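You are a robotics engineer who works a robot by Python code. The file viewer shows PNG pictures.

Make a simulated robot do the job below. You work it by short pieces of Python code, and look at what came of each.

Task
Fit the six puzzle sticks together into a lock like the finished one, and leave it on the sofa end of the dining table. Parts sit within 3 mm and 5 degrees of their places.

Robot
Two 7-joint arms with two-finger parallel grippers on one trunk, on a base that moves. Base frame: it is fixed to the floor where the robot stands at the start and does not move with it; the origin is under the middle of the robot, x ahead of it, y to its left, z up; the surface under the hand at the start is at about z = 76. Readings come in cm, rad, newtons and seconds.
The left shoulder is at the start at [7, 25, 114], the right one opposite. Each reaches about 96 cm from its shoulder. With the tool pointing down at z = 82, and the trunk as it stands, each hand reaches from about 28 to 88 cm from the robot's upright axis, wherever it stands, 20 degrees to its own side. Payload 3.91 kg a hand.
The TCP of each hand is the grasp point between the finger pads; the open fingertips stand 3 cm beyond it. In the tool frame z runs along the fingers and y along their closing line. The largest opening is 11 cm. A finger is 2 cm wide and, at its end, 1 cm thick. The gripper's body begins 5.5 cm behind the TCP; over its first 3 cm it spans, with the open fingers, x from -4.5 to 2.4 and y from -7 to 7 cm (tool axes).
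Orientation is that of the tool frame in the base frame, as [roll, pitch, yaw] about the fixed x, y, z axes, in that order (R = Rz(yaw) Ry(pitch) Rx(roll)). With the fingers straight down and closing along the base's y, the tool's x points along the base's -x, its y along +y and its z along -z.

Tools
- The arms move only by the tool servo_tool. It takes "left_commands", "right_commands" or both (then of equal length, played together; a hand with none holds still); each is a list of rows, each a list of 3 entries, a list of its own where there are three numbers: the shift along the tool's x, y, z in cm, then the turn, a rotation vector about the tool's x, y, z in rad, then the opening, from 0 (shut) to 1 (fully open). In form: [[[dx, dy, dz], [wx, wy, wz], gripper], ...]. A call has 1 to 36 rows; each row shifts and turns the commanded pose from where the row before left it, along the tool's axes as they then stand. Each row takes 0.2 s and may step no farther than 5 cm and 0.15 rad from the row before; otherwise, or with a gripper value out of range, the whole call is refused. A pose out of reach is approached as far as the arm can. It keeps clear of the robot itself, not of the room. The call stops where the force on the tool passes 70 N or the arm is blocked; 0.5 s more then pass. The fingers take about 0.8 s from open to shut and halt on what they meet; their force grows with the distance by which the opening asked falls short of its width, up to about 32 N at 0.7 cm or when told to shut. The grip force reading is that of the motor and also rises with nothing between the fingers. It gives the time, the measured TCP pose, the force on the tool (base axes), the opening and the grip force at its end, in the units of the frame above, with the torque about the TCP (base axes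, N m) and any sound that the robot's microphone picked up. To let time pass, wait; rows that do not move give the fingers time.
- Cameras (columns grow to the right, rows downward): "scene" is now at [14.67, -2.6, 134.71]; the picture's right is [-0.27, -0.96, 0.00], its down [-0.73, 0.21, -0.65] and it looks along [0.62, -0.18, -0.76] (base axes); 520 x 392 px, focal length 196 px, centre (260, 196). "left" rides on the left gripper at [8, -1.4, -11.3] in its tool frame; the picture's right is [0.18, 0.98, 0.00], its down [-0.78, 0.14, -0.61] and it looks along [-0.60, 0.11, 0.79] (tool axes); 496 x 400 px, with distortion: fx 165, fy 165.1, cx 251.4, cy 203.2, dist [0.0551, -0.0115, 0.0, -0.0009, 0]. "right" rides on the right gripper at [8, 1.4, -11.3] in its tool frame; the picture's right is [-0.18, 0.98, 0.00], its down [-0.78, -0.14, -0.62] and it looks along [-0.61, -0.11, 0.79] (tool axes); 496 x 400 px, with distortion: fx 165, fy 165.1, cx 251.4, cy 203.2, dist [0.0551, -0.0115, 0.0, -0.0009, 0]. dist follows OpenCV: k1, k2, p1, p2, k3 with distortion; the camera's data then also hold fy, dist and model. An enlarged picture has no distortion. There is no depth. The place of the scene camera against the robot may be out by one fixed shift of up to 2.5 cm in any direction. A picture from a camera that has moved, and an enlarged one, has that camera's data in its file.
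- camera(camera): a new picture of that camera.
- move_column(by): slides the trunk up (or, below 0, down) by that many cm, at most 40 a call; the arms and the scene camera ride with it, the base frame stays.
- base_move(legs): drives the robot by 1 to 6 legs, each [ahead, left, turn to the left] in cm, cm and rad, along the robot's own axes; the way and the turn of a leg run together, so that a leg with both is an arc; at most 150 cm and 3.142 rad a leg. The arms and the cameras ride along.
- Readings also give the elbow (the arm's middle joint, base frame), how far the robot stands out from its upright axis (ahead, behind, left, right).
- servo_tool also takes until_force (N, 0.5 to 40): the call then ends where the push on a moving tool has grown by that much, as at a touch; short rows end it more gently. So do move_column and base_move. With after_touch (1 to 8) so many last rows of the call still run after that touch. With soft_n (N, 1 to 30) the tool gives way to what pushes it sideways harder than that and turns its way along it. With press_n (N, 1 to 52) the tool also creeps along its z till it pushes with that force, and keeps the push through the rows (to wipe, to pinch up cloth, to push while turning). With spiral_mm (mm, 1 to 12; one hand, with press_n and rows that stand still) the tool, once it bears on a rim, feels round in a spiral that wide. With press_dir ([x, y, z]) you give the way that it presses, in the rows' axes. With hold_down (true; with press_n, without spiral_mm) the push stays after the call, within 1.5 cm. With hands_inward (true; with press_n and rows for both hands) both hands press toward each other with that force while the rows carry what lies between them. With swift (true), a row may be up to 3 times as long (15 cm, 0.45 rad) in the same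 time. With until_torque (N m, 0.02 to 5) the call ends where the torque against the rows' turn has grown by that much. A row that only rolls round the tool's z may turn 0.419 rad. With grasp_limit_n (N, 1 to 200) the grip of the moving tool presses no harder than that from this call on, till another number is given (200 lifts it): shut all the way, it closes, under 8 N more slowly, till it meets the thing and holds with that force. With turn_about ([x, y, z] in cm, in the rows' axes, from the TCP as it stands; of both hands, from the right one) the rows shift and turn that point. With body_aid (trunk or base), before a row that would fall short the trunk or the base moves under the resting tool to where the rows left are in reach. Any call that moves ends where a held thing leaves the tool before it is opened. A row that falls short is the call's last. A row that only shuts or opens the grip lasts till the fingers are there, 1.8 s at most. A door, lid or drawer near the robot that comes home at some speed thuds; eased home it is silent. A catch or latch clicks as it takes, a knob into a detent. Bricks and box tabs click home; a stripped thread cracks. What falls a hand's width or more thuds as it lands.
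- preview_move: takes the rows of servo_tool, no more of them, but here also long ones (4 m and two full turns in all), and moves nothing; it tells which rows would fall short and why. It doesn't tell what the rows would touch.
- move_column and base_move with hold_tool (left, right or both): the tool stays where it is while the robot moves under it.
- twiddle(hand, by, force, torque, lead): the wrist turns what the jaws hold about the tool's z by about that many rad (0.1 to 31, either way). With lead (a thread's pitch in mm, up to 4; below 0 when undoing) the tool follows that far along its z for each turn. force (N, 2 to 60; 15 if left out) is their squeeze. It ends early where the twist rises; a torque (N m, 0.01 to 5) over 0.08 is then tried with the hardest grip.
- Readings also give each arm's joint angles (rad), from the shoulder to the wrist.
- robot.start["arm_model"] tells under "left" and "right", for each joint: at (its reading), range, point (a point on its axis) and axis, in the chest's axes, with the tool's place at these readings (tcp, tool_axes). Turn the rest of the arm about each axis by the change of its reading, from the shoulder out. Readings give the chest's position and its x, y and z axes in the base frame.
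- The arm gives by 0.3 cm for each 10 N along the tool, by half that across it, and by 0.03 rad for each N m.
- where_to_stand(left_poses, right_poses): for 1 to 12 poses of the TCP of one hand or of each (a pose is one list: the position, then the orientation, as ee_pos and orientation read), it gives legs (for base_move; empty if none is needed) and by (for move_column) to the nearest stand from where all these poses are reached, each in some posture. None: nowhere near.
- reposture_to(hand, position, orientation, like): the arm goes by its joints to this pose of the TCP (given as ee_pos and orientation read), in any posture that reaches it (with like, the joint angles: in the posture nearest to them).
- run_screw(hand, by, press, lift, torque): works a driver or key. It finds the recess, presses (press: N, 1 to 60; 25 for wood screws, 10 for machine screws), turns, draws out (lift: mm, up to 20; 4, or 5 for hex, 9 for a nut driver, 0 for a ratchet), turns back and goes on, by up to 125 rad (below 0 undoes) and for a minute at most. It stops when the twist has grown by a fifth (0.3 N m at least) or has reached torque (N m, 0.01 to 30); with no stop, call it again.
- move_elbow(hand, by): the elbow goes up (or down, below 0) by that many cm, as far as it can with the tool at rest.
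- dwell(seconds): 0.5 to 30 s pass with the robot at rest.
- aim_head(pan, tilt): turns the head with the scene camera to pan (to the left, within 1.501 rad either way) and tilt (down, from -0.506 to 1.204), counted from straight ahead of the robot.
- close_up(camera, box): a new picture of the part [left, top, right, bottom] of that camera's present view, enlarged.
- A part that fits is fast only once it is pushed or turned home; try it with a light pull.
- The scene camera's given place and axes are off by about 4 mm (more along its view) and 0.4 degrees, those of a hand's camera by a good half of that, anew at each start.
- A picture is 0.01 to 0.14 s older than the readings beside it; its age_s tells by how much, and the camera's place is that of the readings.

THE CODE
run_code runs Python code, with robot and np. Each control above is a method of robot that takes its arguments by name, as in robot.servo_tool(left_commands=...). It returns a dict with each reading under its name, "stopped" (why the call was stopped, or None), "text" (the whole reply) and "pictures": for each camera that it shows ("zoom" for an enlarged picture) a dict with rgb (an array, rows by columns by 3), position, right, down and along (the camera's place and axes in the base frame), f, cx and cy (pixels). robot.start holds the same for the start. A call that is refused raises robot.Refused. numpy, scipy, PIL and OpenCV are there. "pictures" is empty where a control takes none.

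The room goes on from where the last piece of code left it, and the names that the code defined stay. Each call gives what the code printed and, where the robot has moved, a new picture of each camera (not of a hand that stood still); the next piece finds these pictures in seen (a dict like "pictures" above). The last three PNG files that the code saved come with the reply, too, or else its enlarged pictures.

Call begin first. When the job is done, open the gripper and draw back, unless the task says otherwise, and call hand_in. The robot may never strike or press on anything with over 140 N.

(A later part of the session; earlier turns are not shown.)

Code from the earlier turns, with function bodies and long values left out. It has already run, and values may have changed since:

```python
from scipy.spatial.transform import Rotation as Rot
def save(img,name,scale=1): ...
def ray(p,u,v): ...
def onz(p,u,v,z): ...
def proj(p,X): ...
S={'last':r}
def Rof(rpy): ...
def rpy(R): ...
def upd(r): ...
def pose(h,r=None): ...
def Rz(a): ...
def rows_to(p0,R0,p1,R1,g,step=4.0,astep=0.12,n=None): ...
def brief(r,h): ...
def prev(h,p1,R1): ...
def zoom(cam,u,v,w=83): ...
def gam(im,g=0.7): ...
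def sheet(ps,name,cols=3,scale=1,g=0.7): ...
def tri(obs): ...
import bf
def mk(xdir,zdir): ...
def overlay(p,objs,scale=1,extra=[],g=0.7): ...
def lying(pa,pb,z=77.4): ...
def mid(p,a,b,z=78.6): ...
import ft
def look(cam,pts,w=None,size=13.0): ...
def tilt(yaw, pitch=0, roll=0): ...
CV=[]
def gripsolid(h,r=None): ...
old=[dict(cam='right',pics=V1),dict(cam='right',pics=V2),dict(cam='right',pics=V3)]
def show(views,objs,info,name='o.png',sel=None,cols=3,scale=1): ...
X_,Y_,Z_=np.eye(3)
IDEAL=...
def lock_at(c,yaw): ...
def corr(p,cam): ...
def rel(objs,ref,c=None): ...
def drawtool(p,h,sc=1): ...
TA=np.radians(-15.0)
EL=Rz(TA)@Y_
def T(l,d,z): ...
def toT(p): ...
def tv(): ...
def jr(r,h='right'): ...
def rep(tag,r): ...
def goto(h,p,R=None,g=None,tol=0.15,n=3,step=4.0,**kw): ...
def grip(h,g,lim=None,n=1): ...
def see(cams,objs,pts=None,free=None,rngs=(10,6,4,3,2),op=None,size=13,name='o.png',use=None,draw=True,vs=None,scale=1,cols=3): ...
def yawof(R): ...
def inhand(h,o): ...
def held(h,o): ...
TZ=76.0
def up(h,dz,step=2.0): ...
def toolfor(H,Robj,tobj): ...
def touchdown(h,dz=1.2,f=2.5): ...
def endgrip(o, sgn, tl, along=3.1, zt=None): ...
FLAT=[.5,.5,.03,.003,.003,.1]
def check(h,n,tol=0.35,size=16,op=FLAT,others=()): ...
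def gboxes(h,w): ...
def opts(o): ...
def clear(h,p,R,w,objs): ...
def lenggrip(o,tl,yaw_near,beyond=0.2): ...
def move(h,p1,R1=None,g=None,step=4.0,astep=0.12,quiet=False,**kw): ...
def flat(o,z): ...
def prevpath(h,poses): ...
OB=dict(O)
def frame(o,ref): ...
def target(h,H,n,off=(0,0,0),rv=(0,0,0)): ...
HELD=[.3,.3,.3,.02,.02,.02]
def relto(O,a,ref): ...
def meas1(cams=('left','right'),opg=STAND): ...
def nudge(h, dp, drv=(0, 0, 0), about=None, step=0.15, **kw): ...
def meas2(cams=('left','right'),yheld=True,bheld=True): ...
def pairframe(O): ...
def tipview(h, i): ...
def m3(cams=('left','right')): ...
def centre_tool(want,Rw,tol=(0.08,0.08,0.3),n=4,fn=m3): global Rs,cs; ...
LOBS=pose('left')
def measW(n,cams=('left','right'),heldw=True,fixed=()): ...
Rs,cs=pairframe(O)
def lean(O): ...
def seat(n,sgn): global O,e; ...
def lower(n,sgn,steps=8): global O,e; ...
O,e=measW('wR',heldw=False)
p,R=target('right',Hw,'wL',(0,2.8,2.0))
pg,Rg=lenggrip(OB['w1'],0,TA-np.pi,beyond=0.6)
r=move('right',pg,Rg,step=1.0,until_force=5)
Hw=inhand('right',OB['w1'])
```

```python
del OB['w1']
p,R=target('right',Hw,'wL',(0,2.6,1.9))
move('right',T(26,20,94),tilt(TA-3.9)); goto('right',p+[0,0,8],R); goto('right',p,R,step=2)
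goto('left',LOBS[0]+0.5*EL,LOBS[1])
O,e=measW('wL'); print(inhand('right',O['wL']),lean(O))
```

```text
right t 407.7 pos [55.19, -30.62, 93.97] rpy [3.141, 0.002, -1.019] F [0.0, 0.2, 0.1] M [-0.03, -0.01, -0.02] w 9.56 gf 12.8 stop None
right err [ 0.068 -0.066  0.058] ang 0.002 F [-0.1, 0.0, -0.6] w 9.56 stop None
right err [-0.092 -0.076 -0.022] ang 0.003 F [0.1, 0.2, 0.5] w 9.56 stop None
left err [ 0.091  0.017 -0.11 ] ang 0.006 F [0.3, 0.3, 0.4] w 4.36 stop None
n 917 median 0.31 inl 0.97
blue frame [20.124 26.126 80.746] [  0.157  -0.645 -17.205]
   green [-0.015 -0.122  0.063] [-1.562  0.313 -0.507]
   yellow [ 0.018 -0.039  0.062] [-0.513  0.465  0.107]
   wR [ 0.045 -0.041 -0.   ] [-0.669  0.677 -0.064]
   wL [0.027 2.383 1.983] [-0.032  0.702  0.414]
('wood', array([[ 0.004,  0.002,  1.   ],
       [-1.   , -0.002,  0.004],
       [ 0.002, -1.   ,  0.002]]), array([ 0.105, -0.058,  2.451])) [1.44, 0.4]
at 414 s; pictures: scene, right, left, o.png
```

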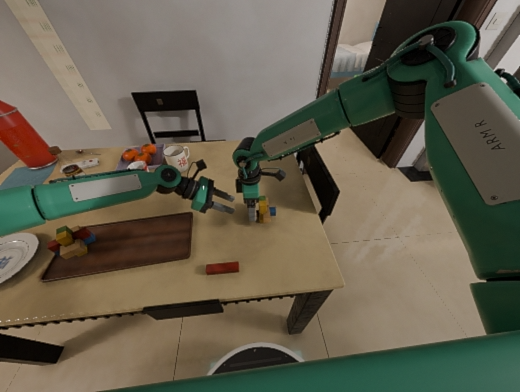

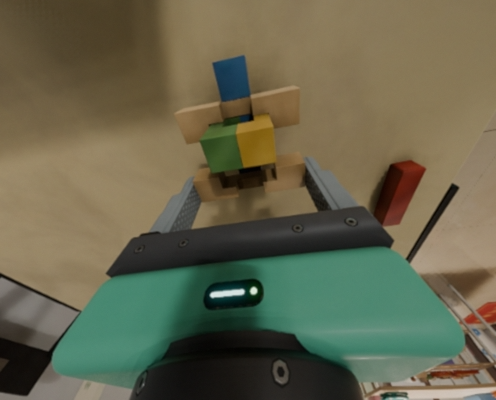

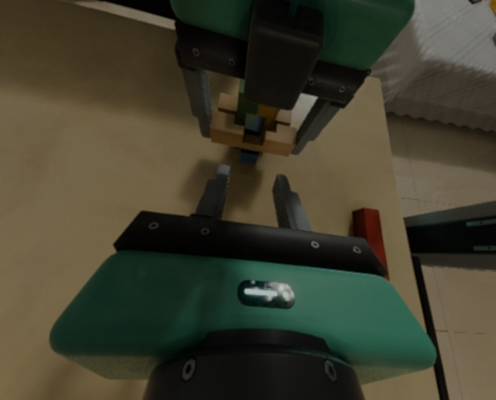

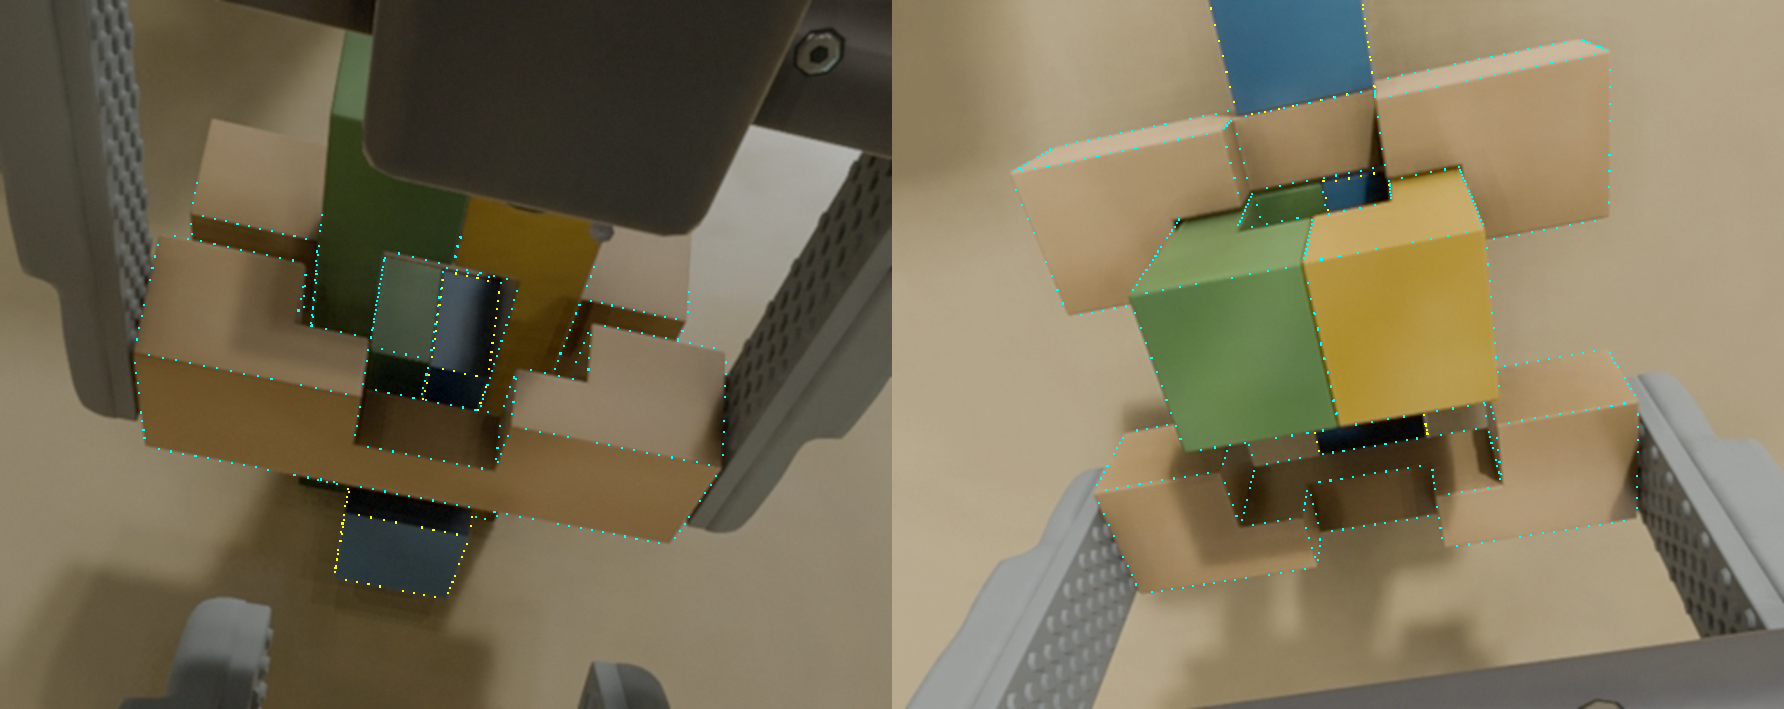

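```python
_model=getattr(bf,'_model0',bf.model); bf._model0=_model
COMP={}
def model2(kind,D=None):
    if kind not in COMP: return _model(kind,D)
    Bs=[];Es=[]
    for k,R,t in COMP[kind]:
        B,E=_model(k,D); B=B@R.T+t; Bs.append(np.stack([B.min(1),B.max(1)],1)); Es+=[(R@a+t,R@b+t,n) for a,b,n in E]
    return np.vstack(Bs),Es
bf.model=model2
OFFS={'blue':[0,0,-0.055],'green':[-0.038,0.003,0],'yellow':[0.01,-0.008,0],'wR':[0.04,-0.03,-0.075]}
def setcomp(name,offs): COMP[name]=[(IDEAL[n][0],IDEAL[n][1],IDEAL[n][2]+np.array(o)) for n,o in offs.items()]
setcomp('asm4',OFFS)
ASM=('asm4',Rs.copy(),cs.copy())
def measA(n,H=None,h='right',cams=('left','right'),size=17,aim=None):
    global ASM
    objs={'asm':ASM,n:held(h,H) if H is not None else OB[n]}
    pt=ASM[2]+0.4*(objs[n][2]-ASM[2]) if aim is None else ASM[2]+ASM[1]@np.array(aim,float)
    O=see(cams,objs,pts=[pt],op={'asm':[.3,.3,.05,.03,.03,.02],n:HELD},size=size,scale=1.8,vs={c:(0.15,0.004) if c!='scene' else (3,0.01) for c in cams},cols=2)
    ASM=O['asm']; OB[n]=O[n]; Ra,ca=ASM[1:]; k,R,t=O[n]
    d=Ra.T@(t-ca)-IDEAL[n][2]; rv=np.degrees(Rot.from_matrix(Ra.T@R@IDEAL[n][1].T).as_rotvec()); a=np.degrees(Rot.from_matrix(Ra).as_euler('xyz'))
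    print('asm',toT(ca),a,'|',n,d,rv)
    return d,rv,a
d,rv,a=measA('wL',Hw); Hw=inhand('right',OB['wL'])
want=np.array([0.0,1.42,1.7])
for i in range(7):
    if i and abs(d[0]-want[0])<0.04 and np.all(abs(d-want)<[1,0.15,0.2]): break
    nudge('right',want-d,(0,0,-rv[2]) if abs(rv[2])>0.35 else (0,0,0),about=OB['wL'][2],step=0.4)
    d,rv,a=measA('wL',Hw)
```

```text
n 934 median 0.37 inl 0.98
asm [20.095 26.117 80.8  ] [ -0.141  -0.108 -17.27 ] | wL [-0.002  2.386  1.942] [0.251 0.131 0.499]
n 874 median 0.35 inl 0.97
asm [20.084 26.156 80.786] [ -0.068  -0.218 -17.336] | wL [-0.029  1.544  1.715] [-0.262  0.41   0.037]
at 415 s; pictures: scene, right, o.png
```

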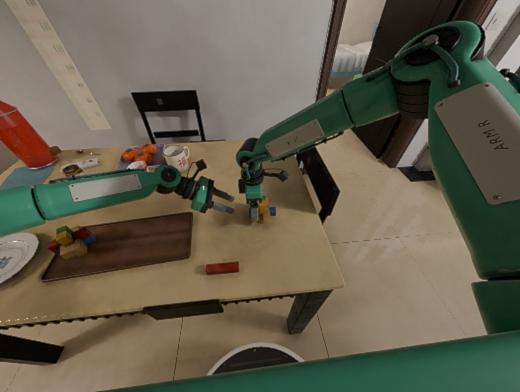

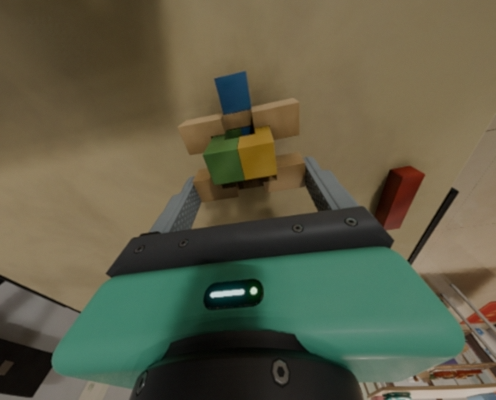

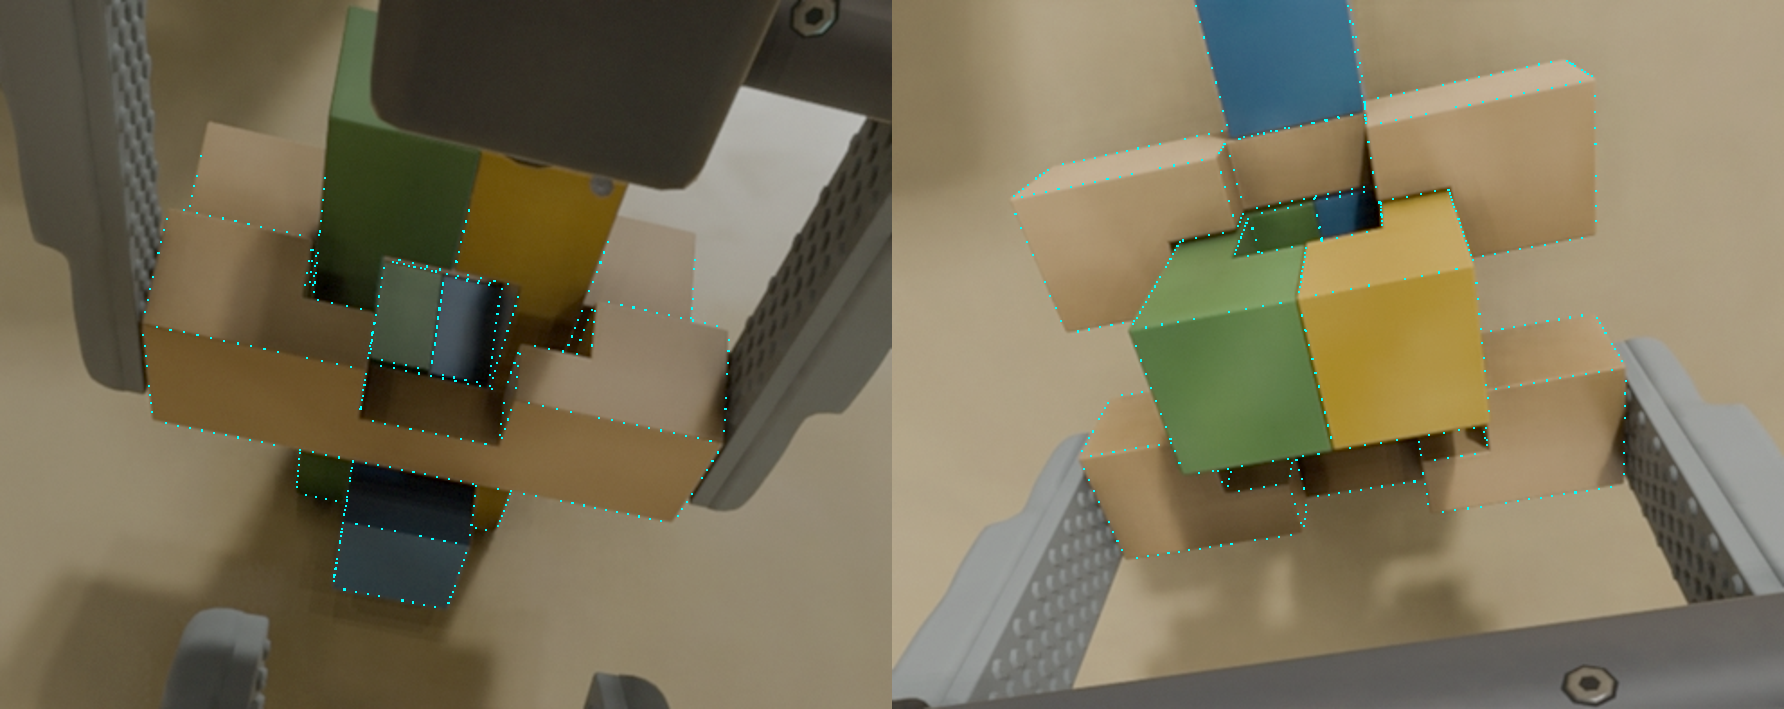

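```python
for i in range(9):
    if d[1]<0.35 or max(abs(a[:2]))>1.5: break
    sy=min(0.22 if d[1]>1.0 else 0.4,d[1]-0.2); ex=d[0]+0.014
    nudge('right',[-0.7*ex if abs(ex)>0.03 else 0,-sy,0],step=0.2)
    d,rv,a=measA('wL',Hw)
if d[1]<0.35 and max(abs(a[:2]))<1.5:
    want=np.array([-0.014,0.0,1.38])
    for i in range(8):
        if np.all(abs(d-want)<[0.07,0.025,0.13]) and max(abs(a[:2]))<0.9: break
        dp=want-d
        if abs(a[0])>0.6: dp[1]+=np.radians(a[0])*5
        r=nudge('right',dp*[0.7,1,1],step=0.2,until_force=3); print(r['stopped'])
        d,rv,a=measA('wL',Hw)
```

```text
n 871 median 0.36 inl 0.97
asm [20.052 26.116 80.78 ] [ -0.07   -0.098 -17.297] | wL [-0.052  1.275  1.726] [-0.205  0.329  0.029]
n 882 median 0.36 inl 0.98
asm [20.085 26.109 80.782] [ -0.016  -0.118 -17.312] | wL [-0.072  1.06   1.735] [-0.323  0.283  0.073]
n 895 median 0.35 inl 0.99
asm [20.054 26.199 80.776] [ -0.039  -0.181 -17.281] | wL [0.009 0.922 1.724] [-0.292  0.335  0.023]
n 909 median 0.33 inl 0.98
asm [20.036 26.179 80.782] [  0.095  -0.158 -17.32 ] | wL [-0.03   0.539  1.716] [-0.483  0.247  0.071]
n 922 median 0.39 inl 0.98
asm [20.092 26.173 80.781] [  0.181  -0.196 -17.239] | wL [0.011 0.185 1.832] [-0.293  0.262  0.032]
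None
n 884 median 0.37 inl 0.96
asm [20.114 26.159 80.781] [ -0.002  -0.21  -17.285] | wL [-0.065  0.075  1.264] [-0.369  0.295  0.049]
None
n 903 median 0.4 inl 0.97
asm [19.963 26.189 80.787] [  1.074  -0.129 -17.29 ] | wL [ 0.008 -0.006  1.389] [-1.348  0.245  0.071]
None
n 906 median 0.38 inl 0.97
asm [20.043 26.143 80.803] [  0.338  -0.162 -17.318] | wL [ 0.018 -0.024  1.429] [-0.69   0.226  0.128]
at 420 s; pictures: scene, right, o.png
```

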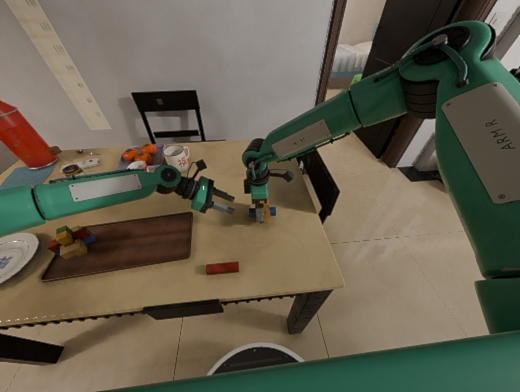

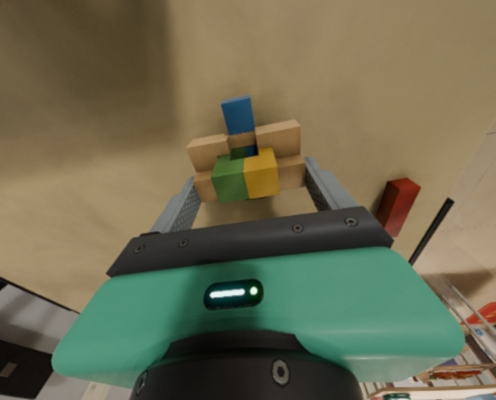

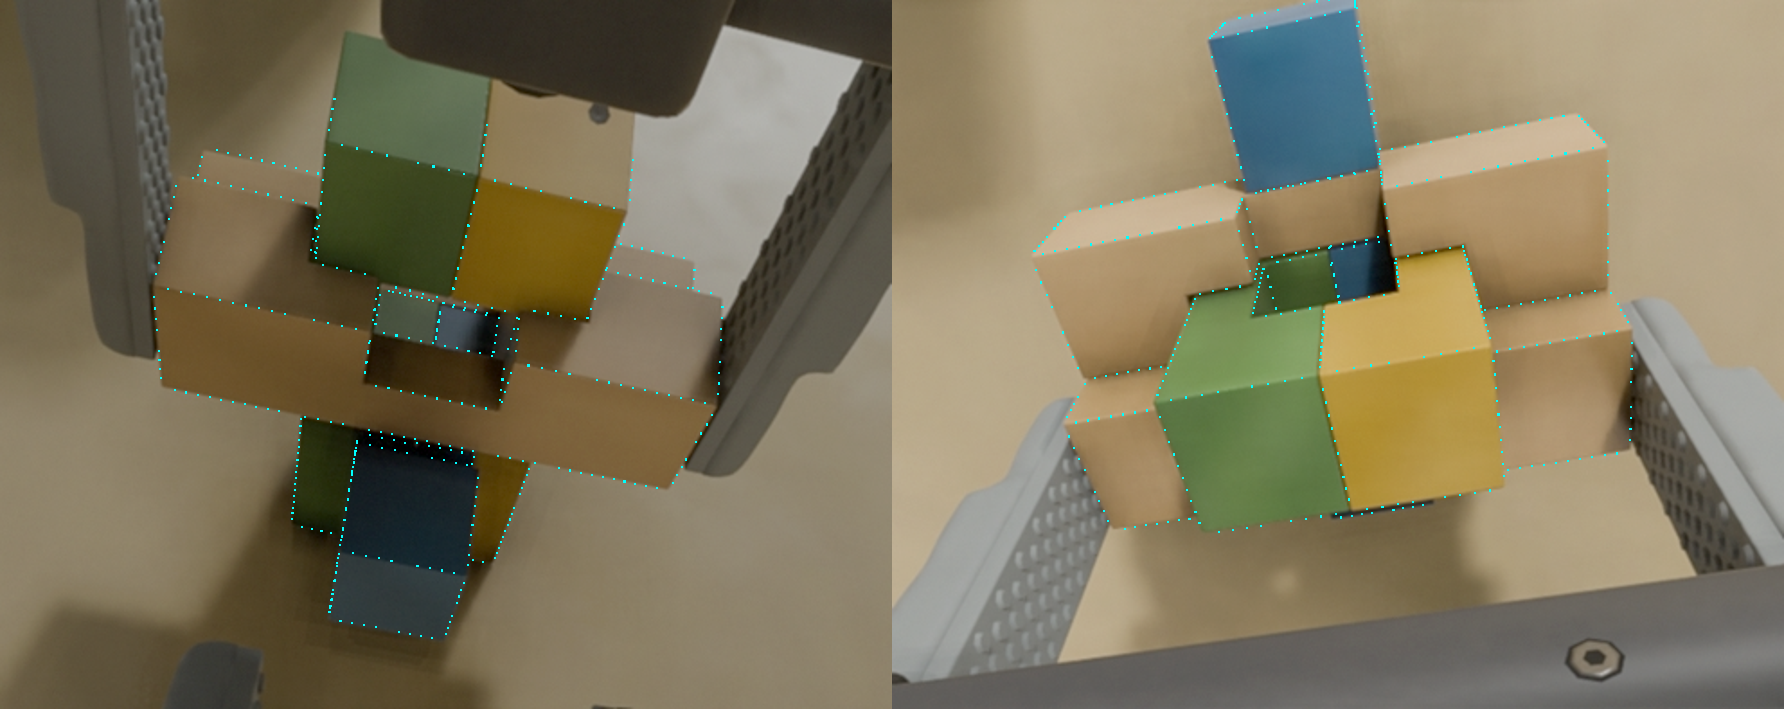

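```python
for i in range(9):
    if d[2]<0.22: break
    dy=-(d[1]+0.01)*0.7+(np.radians(a[0])*5*0.7 if abs(a[0])>0.6 else 0)
    r=nudge('right',[-0.5*(d[0]+0.014),dy,-min(0.25,d[2]-0.08)],step=0.09,until_force=2.5); print(r['stopped'],r['right_ft_force'])
    d,rv,a=measA('wL',Hw)
    if r['stopped'] or max(abs(a[:2]))>2.5: break
```

```text
None [0.1, -0.2, -0.5]
n 871 median 0.36 inl 0.97
asm [20.105 26.199 80.79 ] [  0.037  -0.196 -17.235] | wL [-0.023  0.067  1.197] [-0.398  0.176  0.034]
None [0.0, -1.0, -0.5]
n 818 median 0.35 inl 0.96
asm [20.09  26.207 80.794] [ -0.067  -0.127 -17.277] | wL [-0.047 -0.02   0.882] [-0.352  0.216  0.089]
None [-0.2, -0.8, -0.6]
n 861 median 0.36 inl 0.96
asm [20.054 26.171 80.782] [ -0.154  -0.187 -17.281] | wL [0.003 0.055 0.758] [-0.338  0.207  0.102]
None [-0.2, -0.5, -0.3]
n 845 median 0.38 inl 0.96
asm [20.047 26.2   80.781] [ -0.03   -0.181 -17.289] | wL [-0.032 -0.014  0.487] [-0.423  0.267  0.147]
None [-0.1, 0.5, -0.9]
n 802 median 0.34 inl 0.97
asm [20.024 26.196 80.775] [ -0.17  -0.1  -17.24] | wL [-0.057 -0.038  0.166] [ 0.282  0.287 -0.037]
at 425 s; pictures: scene, right, o.png
```

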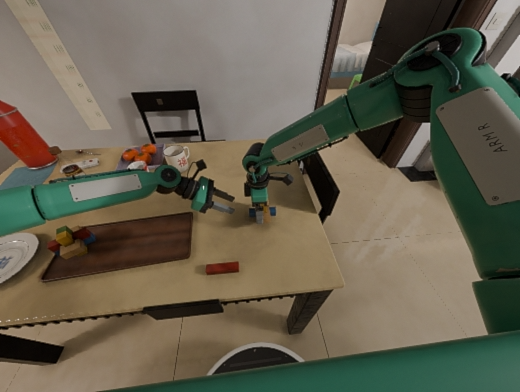

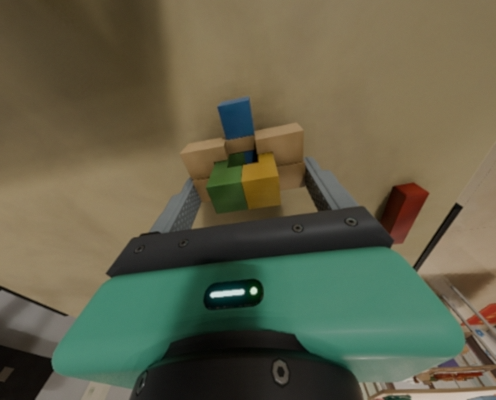

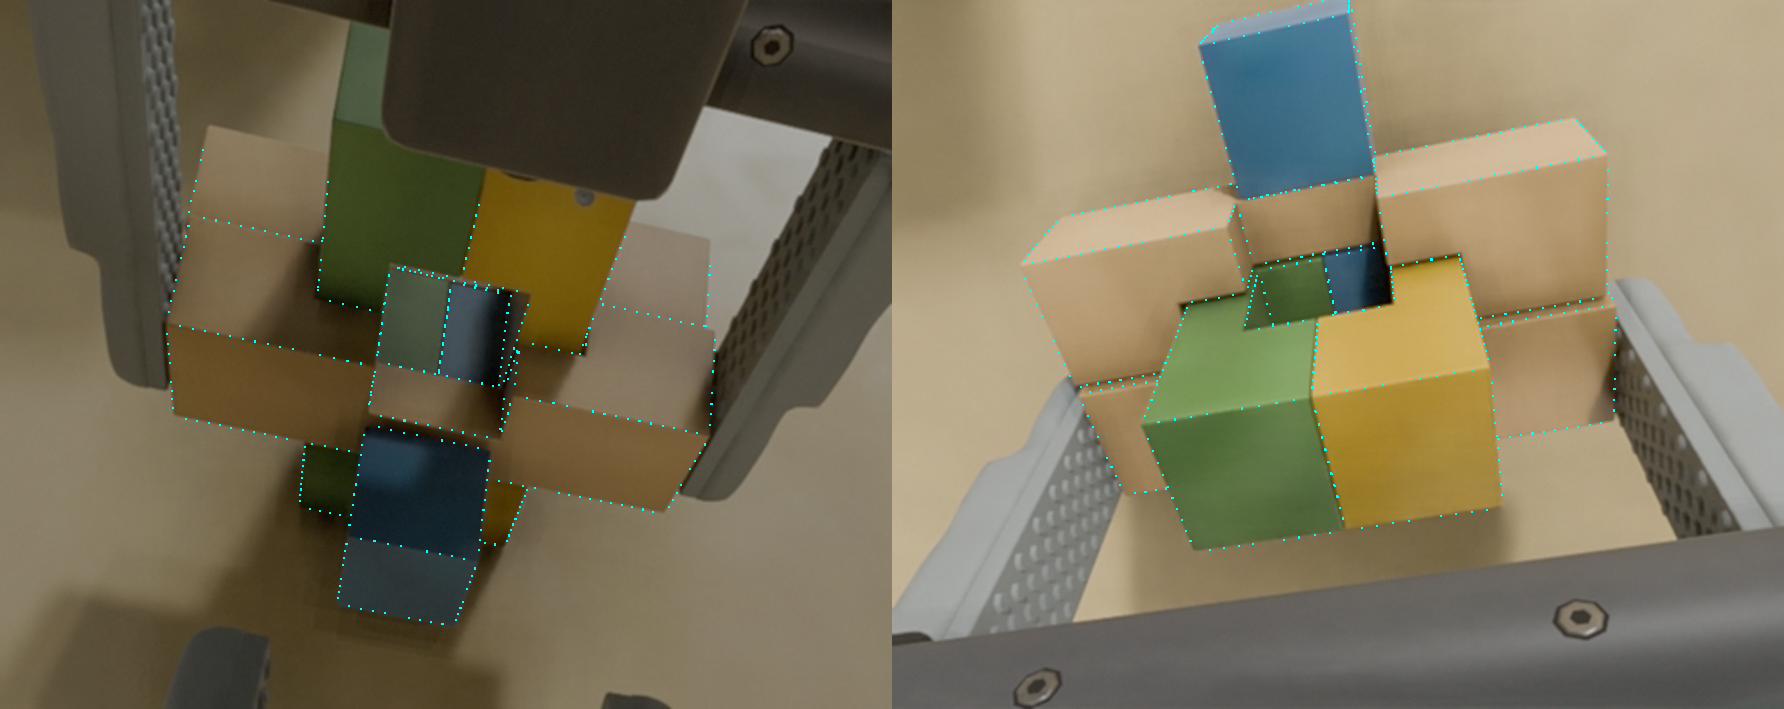

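```python
grip('right',1.0,n=2)
k,R,t=OB['wL']; OB['wL']=(k,R,t-[0,0,0.22])
d,rv,a=measA('wL')
up('right',4.5,step=1.0)
d,rv,a=measA('wL')
for n,o in OFFS.items(): OB[n]=(IDEAL[n][0],ASM[1]@IDEAL[n][1],ASM[2]+ASM[1]@(IDEAL[n][2]+o))
O,e=measW('wL',heldw=False); print(lean(O))
```

```text
right t 426.1 pos [59.98, -36.56, 83.38] rpy [-3.141, 0.0, -1.877] F [0.2, 0.4, 0.5] M [0.02, 0.0, 0.02] w 10.95 gf 0.1 stop None
n 855 median 0.35 inl 0.99
asm [20.039 26.163 80.77 ] [ -0.116  -0.115 -17.202] | wL [-0.039 -0.    -0.083] [ 0.464  0.39  -0.078]
right t 427.6 pos [60.08, -36.37, 87.89] rpy [-3.141, 0.0, -1.877] F [0.5, -0.3, 0.1] M [-0.01, 0.0, 0.01] w 10.95 gf 0.1 stop None
n 970 median 0.39 inl 0.98
asm [20.108 26.174 80.772] [  0.019  -0.168 -17.184] | wL [-0.042 -0.006 -0.087] [ 0.32   0.49  -0.077]
n 936 median 0.33 inl 0.98
blue frame [20.125 26.173 80.726] [  0.038  -0.593 -17.136]
   green [-0.05  -0.025  0.052] [-0.018  0.575 -0.299]
   yellow [ 0.011 -0.007  0.052] [-0.061  0.416  0.198]
   wR [ 0.036 -0.019 -0.049] [-0.617  0.741  0.047]
   wL [-0.043 -0.015 -0.028] [ 0.273  0.887 -0.138]
[0.03, 0.18]
at 428 s; pictures: scene, right, o.png
```

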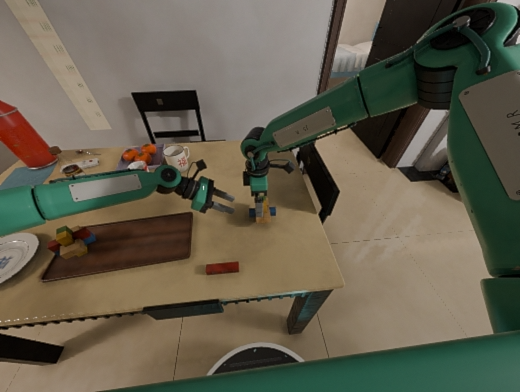

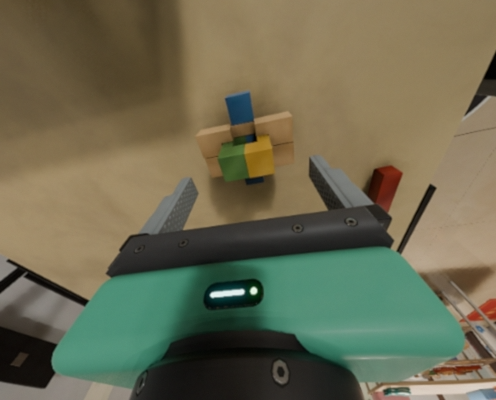

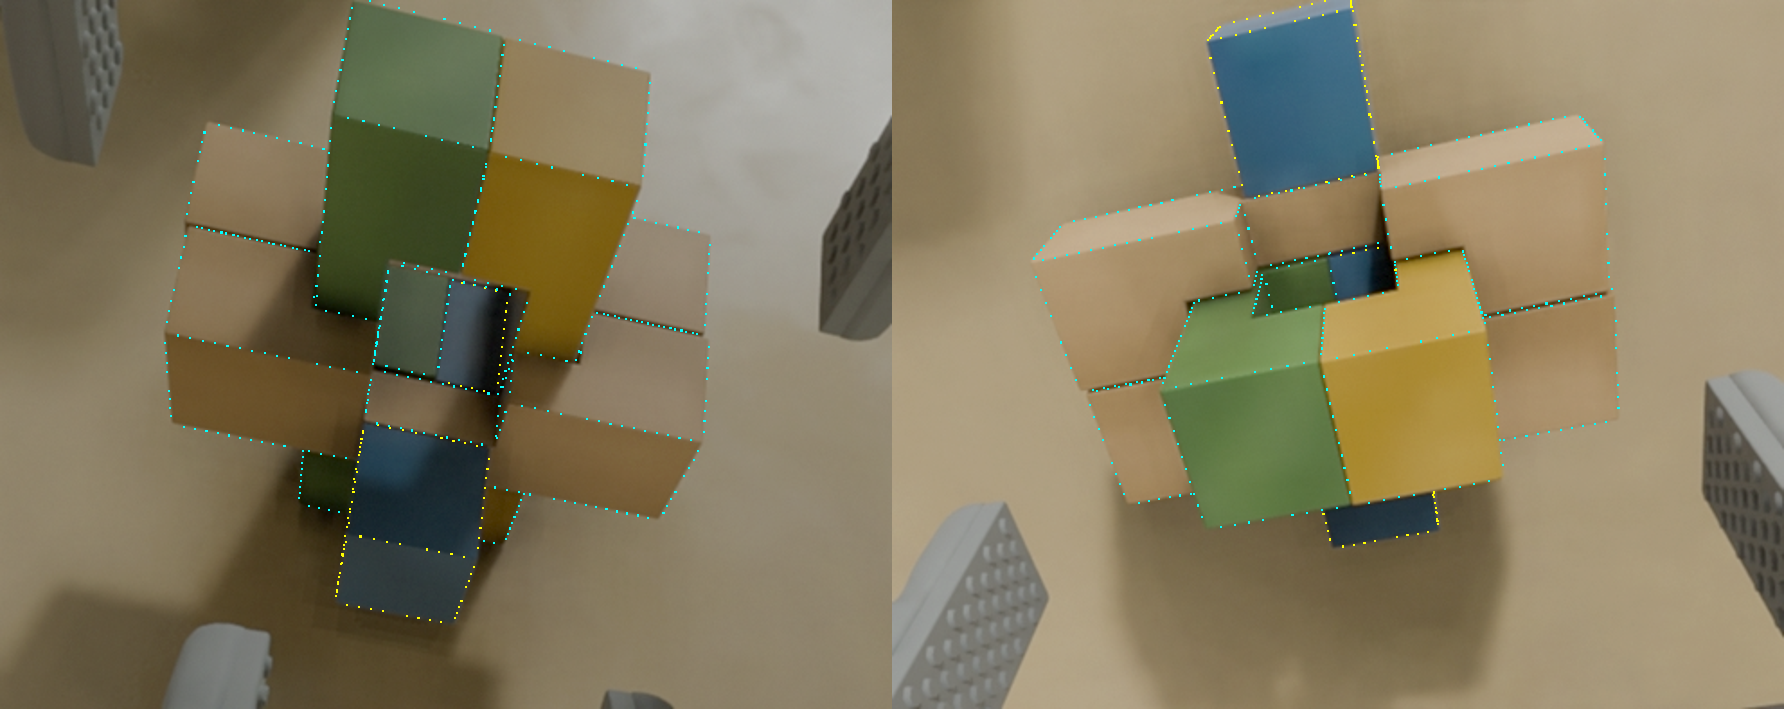

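```python
OFFS5={'blue':[0,0,-0.055],'green':[-0.045,-0.01,0],'yellow':[0.01,-0.008,0],'wR':[0.036,-0.02,-0.095],'wL':[-0.042,-0.008,-0.085]}
setcomp('asm5',OFFS5); ASM=('asm5',ASM[1],ASM[2]); Rs,cs=Rz(yawof(ASM[1])),np.array([ASM[2][0],ASM[2][1],TZ+4.8])
up('right',7)
move('left',T(42,28,92),LOBS[1])
def redgrip():
    k,R,t=OB['red']; e=R[:,0].copy(); e[2]=0; e/=np.linalg.norm(e); e=e if e@EL<0 else -e
    Rg=tilt(np.arctan2(e[1],e[0])); return t+3.9*e+[0,0,3-0.78],Rg
pg,Rg=redgrip()
assert prevpath('right',[(T(22,14,95),tilt(TA-np.pi)),(pg+[0,0,14],Rg),(pg,Rg)])
move('right',T(22,14,95),tilt(TA-np.pi),g=0.42); goto('right',pg+[0,0,14],Rg); goto('right',pg+[0,0,3.2],Rg)
assert check('right','red',size=18,tol=0.6)
pg,Rg=redgrip()
r=move('right',pg,Rg,step=1.0,until_force=5)
assert not r['stopped'] and check('right','red',size=18,tol=0.5)
print(Rg.T@(pose('right')[0]-redgrip()[0]))
```

```text
right t 428.8 pos [59.7, -36.48, 94.93] rpy [-3.141, 0.0, -1.877] F [-0.5, 0.3, 0.1] M [0.01, 0.02, 0.02] w 10.95 gf 0.0 stop None
left t 430.6 pos [66.87, -17.23, 92.03] rpy [3.14, -0.956, -1.844] F [0.5, 1.4, 0.1] M [0.01, 0.0, 0.0] w 4.36 gf 0.1 stop None
7 every row is in reach
right t 434.0 pos [48.58, -32.9, 95.06] rpy [3.14, -0.001, -0.257] F [0.0, -0.4, 0.1] M [-0.01, 0.0, 0.0] w 4.67 gf 0.0 stop None
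right err [-0.041  0.1   -0.073] ang 0.004 F [0.2, -0.1, 0.6] w 4.67 stop None
right err [ 0.039 -0.02  -0.013] ang 0.007 F [-0.1, -0.4, 0.0] w 4.67 stop None
n 168 median 0.19 inl 0.77
check red [ 0.172 -0.051 -0.003] 0.77 168
Traceback (most recent call last):
  File "code74", line 12, in <module>
    assert check('right','red',size=18,tol=0.6)
           ~~~~~^^^^^^^^^^^^^^^^^^^^^^^^^^^^^^^
AssertionError
at 440 s; pictures: scene, right, left, o.png
```

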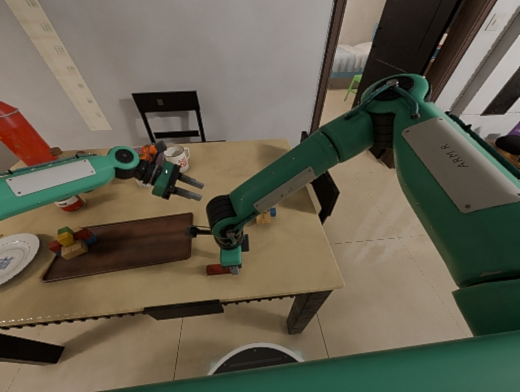

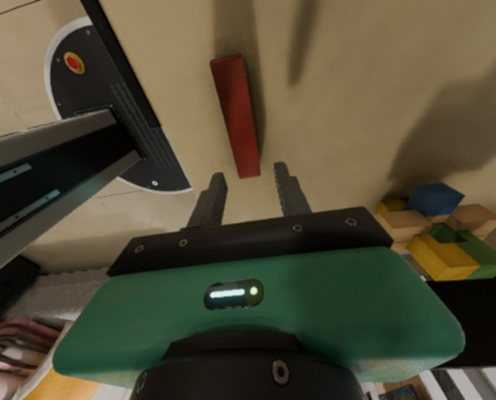

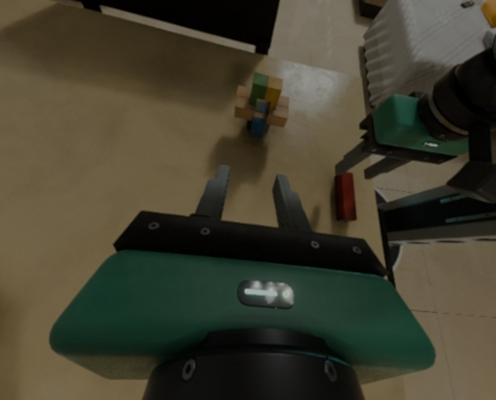

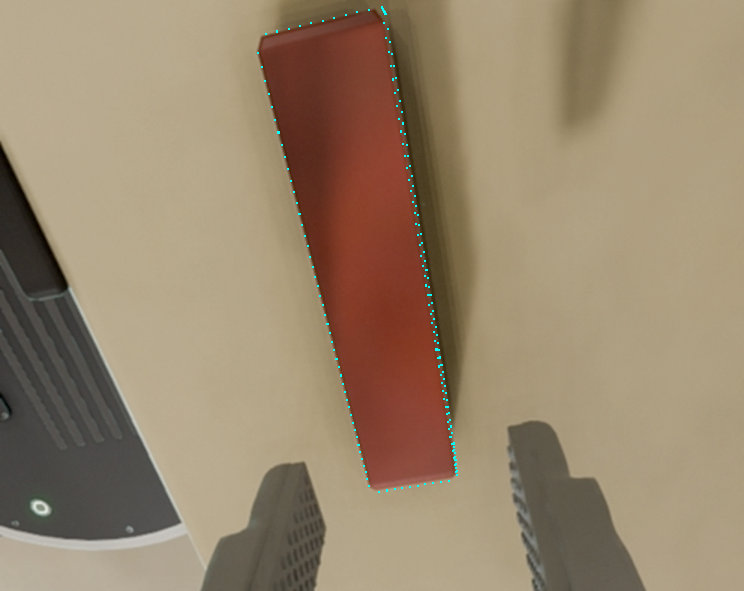

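```python
bf.DIM.update(cl=0.17,cw=0.11)
def model3(kind,D=None):
    D=D or bf.DIM
    if kind!='red': return model2(kind,D)
    h=D['a']/2;L=D['L']/2;l=L-D['cl'];w=h-D['cw'];E=[]
    q=[(1,1),(1,-1),(-1,-1),(-1,1)]
    for i in range(4):
        (a,b),(c,d)=q[i],q[(i+1)%4]
        E.append((np.array([-l,a*h,b*h]),np.array([l,a*h,b*h]),1))
        for s in(-1,1):
            E.append((np.array([s*l,a*h,b*h]),np.array([s*l,c*h,d*h]),1)); E.append((np.array([s*L,a*w,b*w]),np.array([s*L,c*w,d*w]),1))
    return np.array([([-l,-h,-h],[l,h,h]),([-L,-w,-w],[L,w,w])]),E
bf.model=model3
_,inf=ft.fit(old+CV,{n:o for n,o in dict(red=('red',mk([np.cos(np.radians(76.34)),np.sin(np.radians(76.34)),0],Z_),np.array([58.117,-3.123,77.661]))).items()},rngs=(5,3,2,2),dims=['cl','cw'])
bf.DIM.update(cl=float(inf['D']['cl']),cw=float(inf['D']['cw']))
O=see(['right'],OB,free=['red'],op={'red':FLAT},size=18,use=['red']); OB['red']=O['red']
pg,Rg=redgrip()
r=move('right',pg,Rg,step=1.0,until_force=5)
O=see(['right'],OB,free=['red'],op={'red':FLAT},size=18,use=['red'],scale=1.5); OB['red']=O['red']
print(Rg.T@(pose('right')[0]-redgrip()[0]))
```

```text
n 1606 median 0.25 inl 0.93
cl 0.1136 +- 0.007
cw 0.1184 +- 0.0082
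n 175 median 0.18 inl 0.79
right t 442.0 pos [44.85, -23.25, 79.42] rpy [3.141, 0.001, 1.298] F [-0.1, 0.1, 0.1] M [0.03, -0.01, -0.02] w 4.67 gf 0.0 stop None
n 182 median 0.2 inl 0.99
[0.185 0.186 0.01 ]
at 442 s; pictures: scene, right, o.png
```

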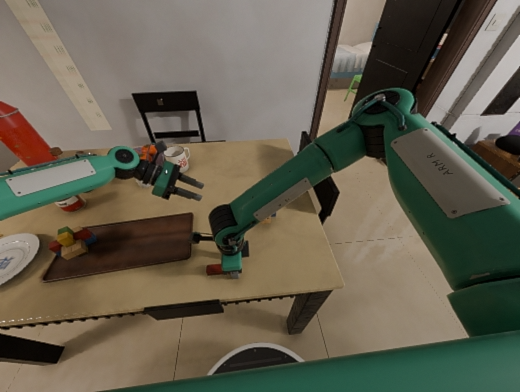

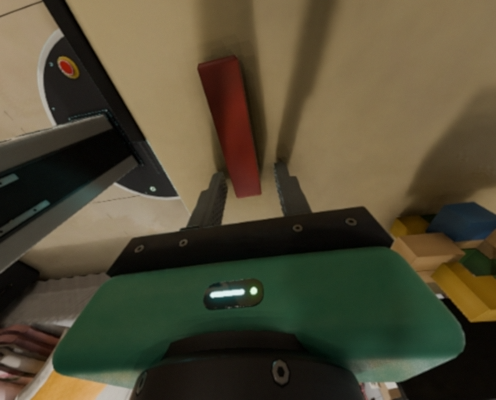

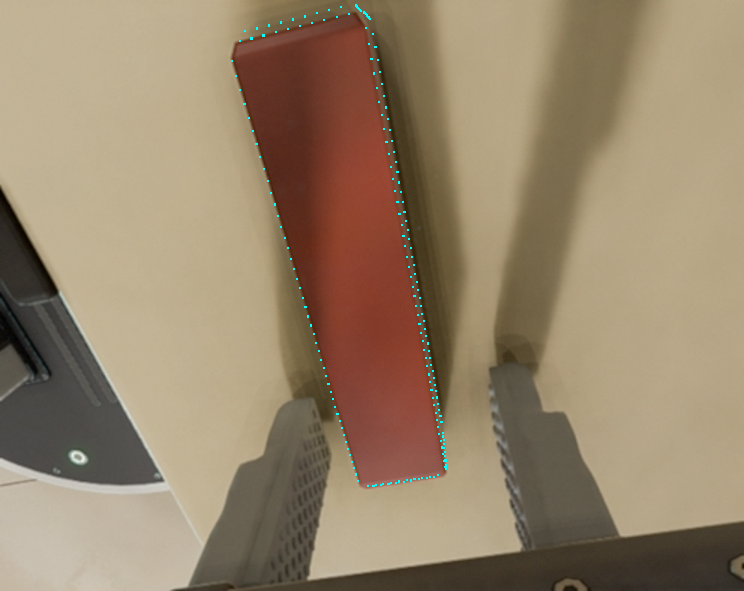

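```python
R0={'red':('red',mk([np.cos(np.radians(76.34)),np.sin(np.radians(76.34)),0],Z_),np.array([58.117,-3.123,77.661]))}
for cl,cw in [(0.2,0.2),(0.2,0.1),(0.3,0.1),(0.15,0.15),(0.25,0.15)]:
    bf.DIM.update(cl=cl,cw=cw)
    _,inf=ft.fit(old+CV,R0,rngs=(3,2,2),dims=['cl','cw'],verbose=False); rr=abs(inf['r'])
    print(cl,cw,'->',round(inf['D']['cl'],3),round(inf['D']['cw'],3),len(rr),np.mean(rr<0.7).round(3),(rr<0.7).sum())
z=zoom('right',222,68,60); save(gam(z['rgb'],0.6),'z.png',1.6)
```

```text
0.2 0.2 -> 0.193 0.124 1387 0.839 1163
0.2 0.1 -> 0.204 0.121 1425 0.854 1217
0.3 0.1 -> 0.234 0.117 1413 0.834 1179
0.15 0.15 -> 0.187 0.125 1448 0.819 1186
0.25 0.15 -> 0.224 0.124 1440 0.849 1222
at 442 s; pictures: z.png
```

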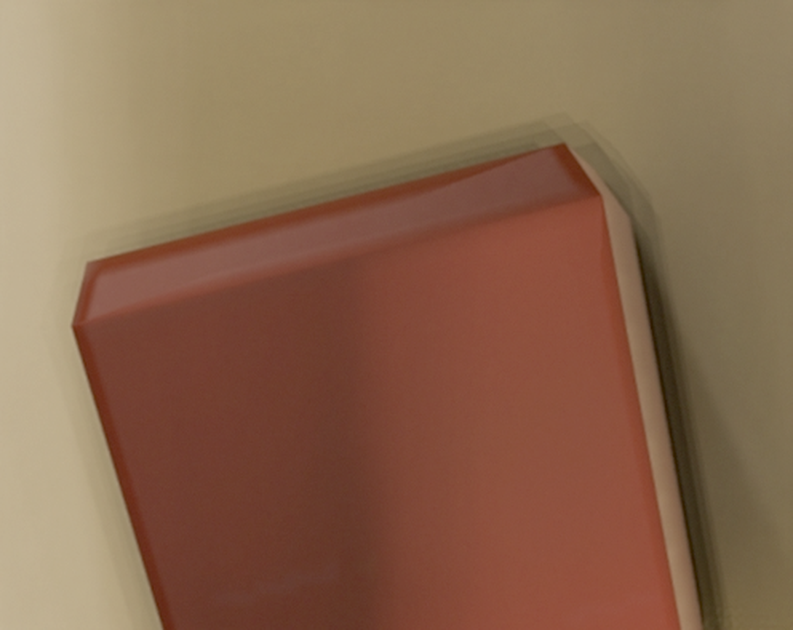

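```python
bf.DIM.update(cl=0.21,cw=0.12)
O=see(['right'],OB,free=['red'],op={'red':FLAT},size=19,use=['red'],draw=False); OB['red']=O['red']
pg,Rg=redgrip(); move('right',pg,Rg,step=0.3,until_force=4)
grip('right',0.0,lim=25,n=2)
O=see(['right'],OB,free=['red'],op={'red':FLAT},size=19,use=['red'],scale=1.5); OB['red']=O['red']
tp,tR=tipview('right',0); k,R,t=OB['red']
if R[:,0]@EL>0: R=R@np.diag([-1,-1,1])
Hr=('red',tR.T@R,tR.T@(t-tp)); print(Hr)
up('right',5)
tl2=np.radians(65); RL=Rs@tilt(np.pi/2,-tl2)
def lpos(gap): 
    tip=cs+Rs@[0,2.38+np.cos(tl2)+gap,-0.15]; return tip-3*RL[:,2]
p,R=target('right',Hr,'red',(0,-8.0,0.1)); pf,_=target('right',Hr,'red',(0,0,0))
print(toT(p),clear('left',lpos(0.1),RL,5.5,OB),clear('right',pf,R,2.3,OB))
prevpath('left',[(lpos(5)+[0,0,3],RL),(lpos(0.1),RL)])
```

```text
n 180 median 0.14 inl 0.96
right t 442.8 pos [44.63, -23.44, 79.41] rpy [-3.14, 0.001, 1.298] F [-0.1, 0.1, -0.4] M [0.04, -0.01, 0.04] w 4.67 gf 0.0 stop None
right t 444.1 pos [44.6, -23.46, 79.46] rpy [-3.136, 0.003, 1.301] F [-0.3, 0.0, -0.6] M [0.0, -0.02, -0.02] w 2.26 gf 23.4 stop None
n 161 median 0.15 inl 0.81
('red', array([[-1.   , -0.003,  0.001],
       [-0.003,  1.   , -0.005],
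       [-0.001, -0.005, -1.   ]]), array([ 4.015, -0.176,  2.254]))
right t 445.3 pos [44.61, -23.4, 84.43] rpy [-3.136, 0.003, 1.301] F [0.5, 0.1, -0.3] M [-0.01, -0.01, 0.0] w 2.26 gf 22.8 stop None
[ 8.092 25.914 84.348] {'yellow': 1.36, 'green': 1.39, 'blue': 1.57, 'wR': 2.5, 'wL': 0.33, 'table_f': 3.74, 'table_b': 4.38} {'yellow': 1.75, 'green': 1.72, 'blue': 0.55, 'wR': 0.64, 'wL': 3.02}
2 every row is in reach
at 445 s; pictures: scene, right, o.png
```

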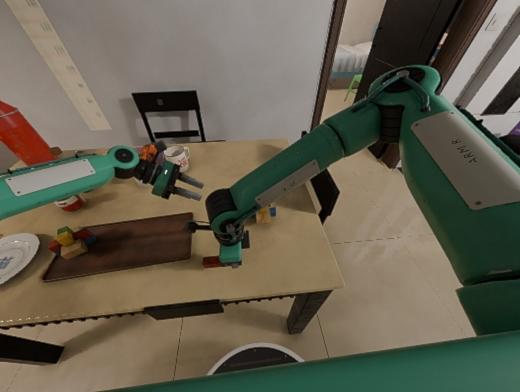

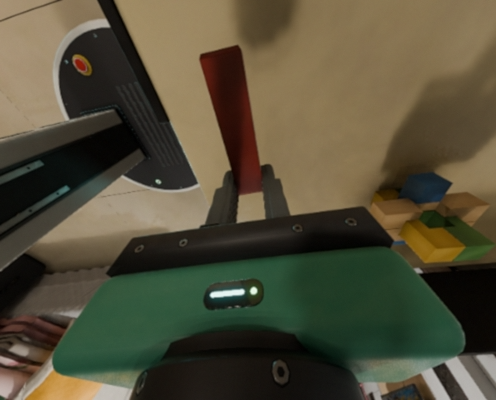

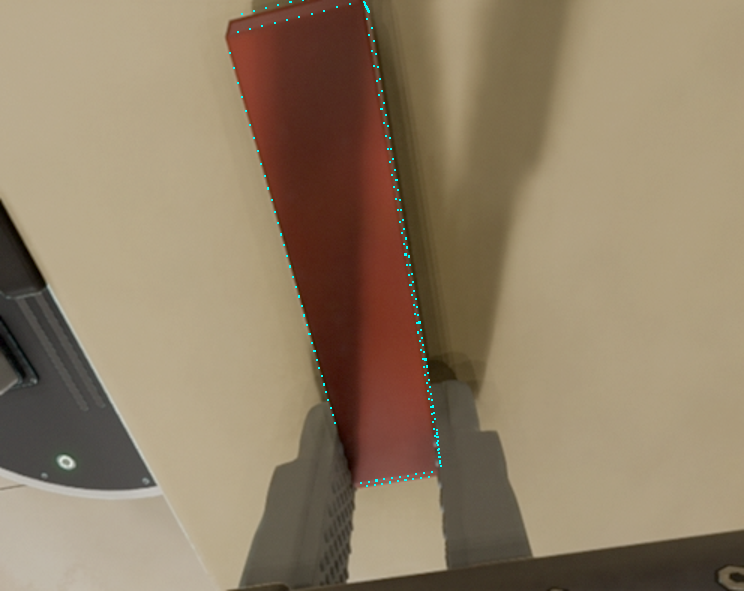

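```python
p,R=target('right',Hr,'red',(0,-9.5,1.2))
assert prevpath('right',[(T(7,12,86.5),R),(p,R)])
move('right',T(7,12,86.5),R); goto('right',p,R,step=2)
goto('left',lpos(5)+[0,0,2],RL,g=0.5)
d,rv,a=measA('red',Hr,aim=(0,-3,1),size=20)
```

```text
2 every row is in reach
right t 447.0 pos [42.55, -46.92, 86.43] rpy [-3.138, -0.008, 1.278] F [0.1, 0.6, -0.5] M [0.01, 0.02, -0.02] w 2.26 gf 22.9 stop None
right err [ 0.018 -0.146  0.282] ang 0.012 F [-1.3, 0.2, 0.2] w 2.26 stop None
left err [ 0.005 -0.    -0.128] ang 0.004 F [0.5, 0.5, 1.4] w 5.5 stop None
n 855 median 0.37 inl 0.97
asm [20.102 26.218 80.772] [ -0.154  -0.001 -17.14 ] | red [ 0.25  -9.534  1.513] [-0.131  0.634  0.006]
at 453 s; pictures: scene, right, left, o.png
```

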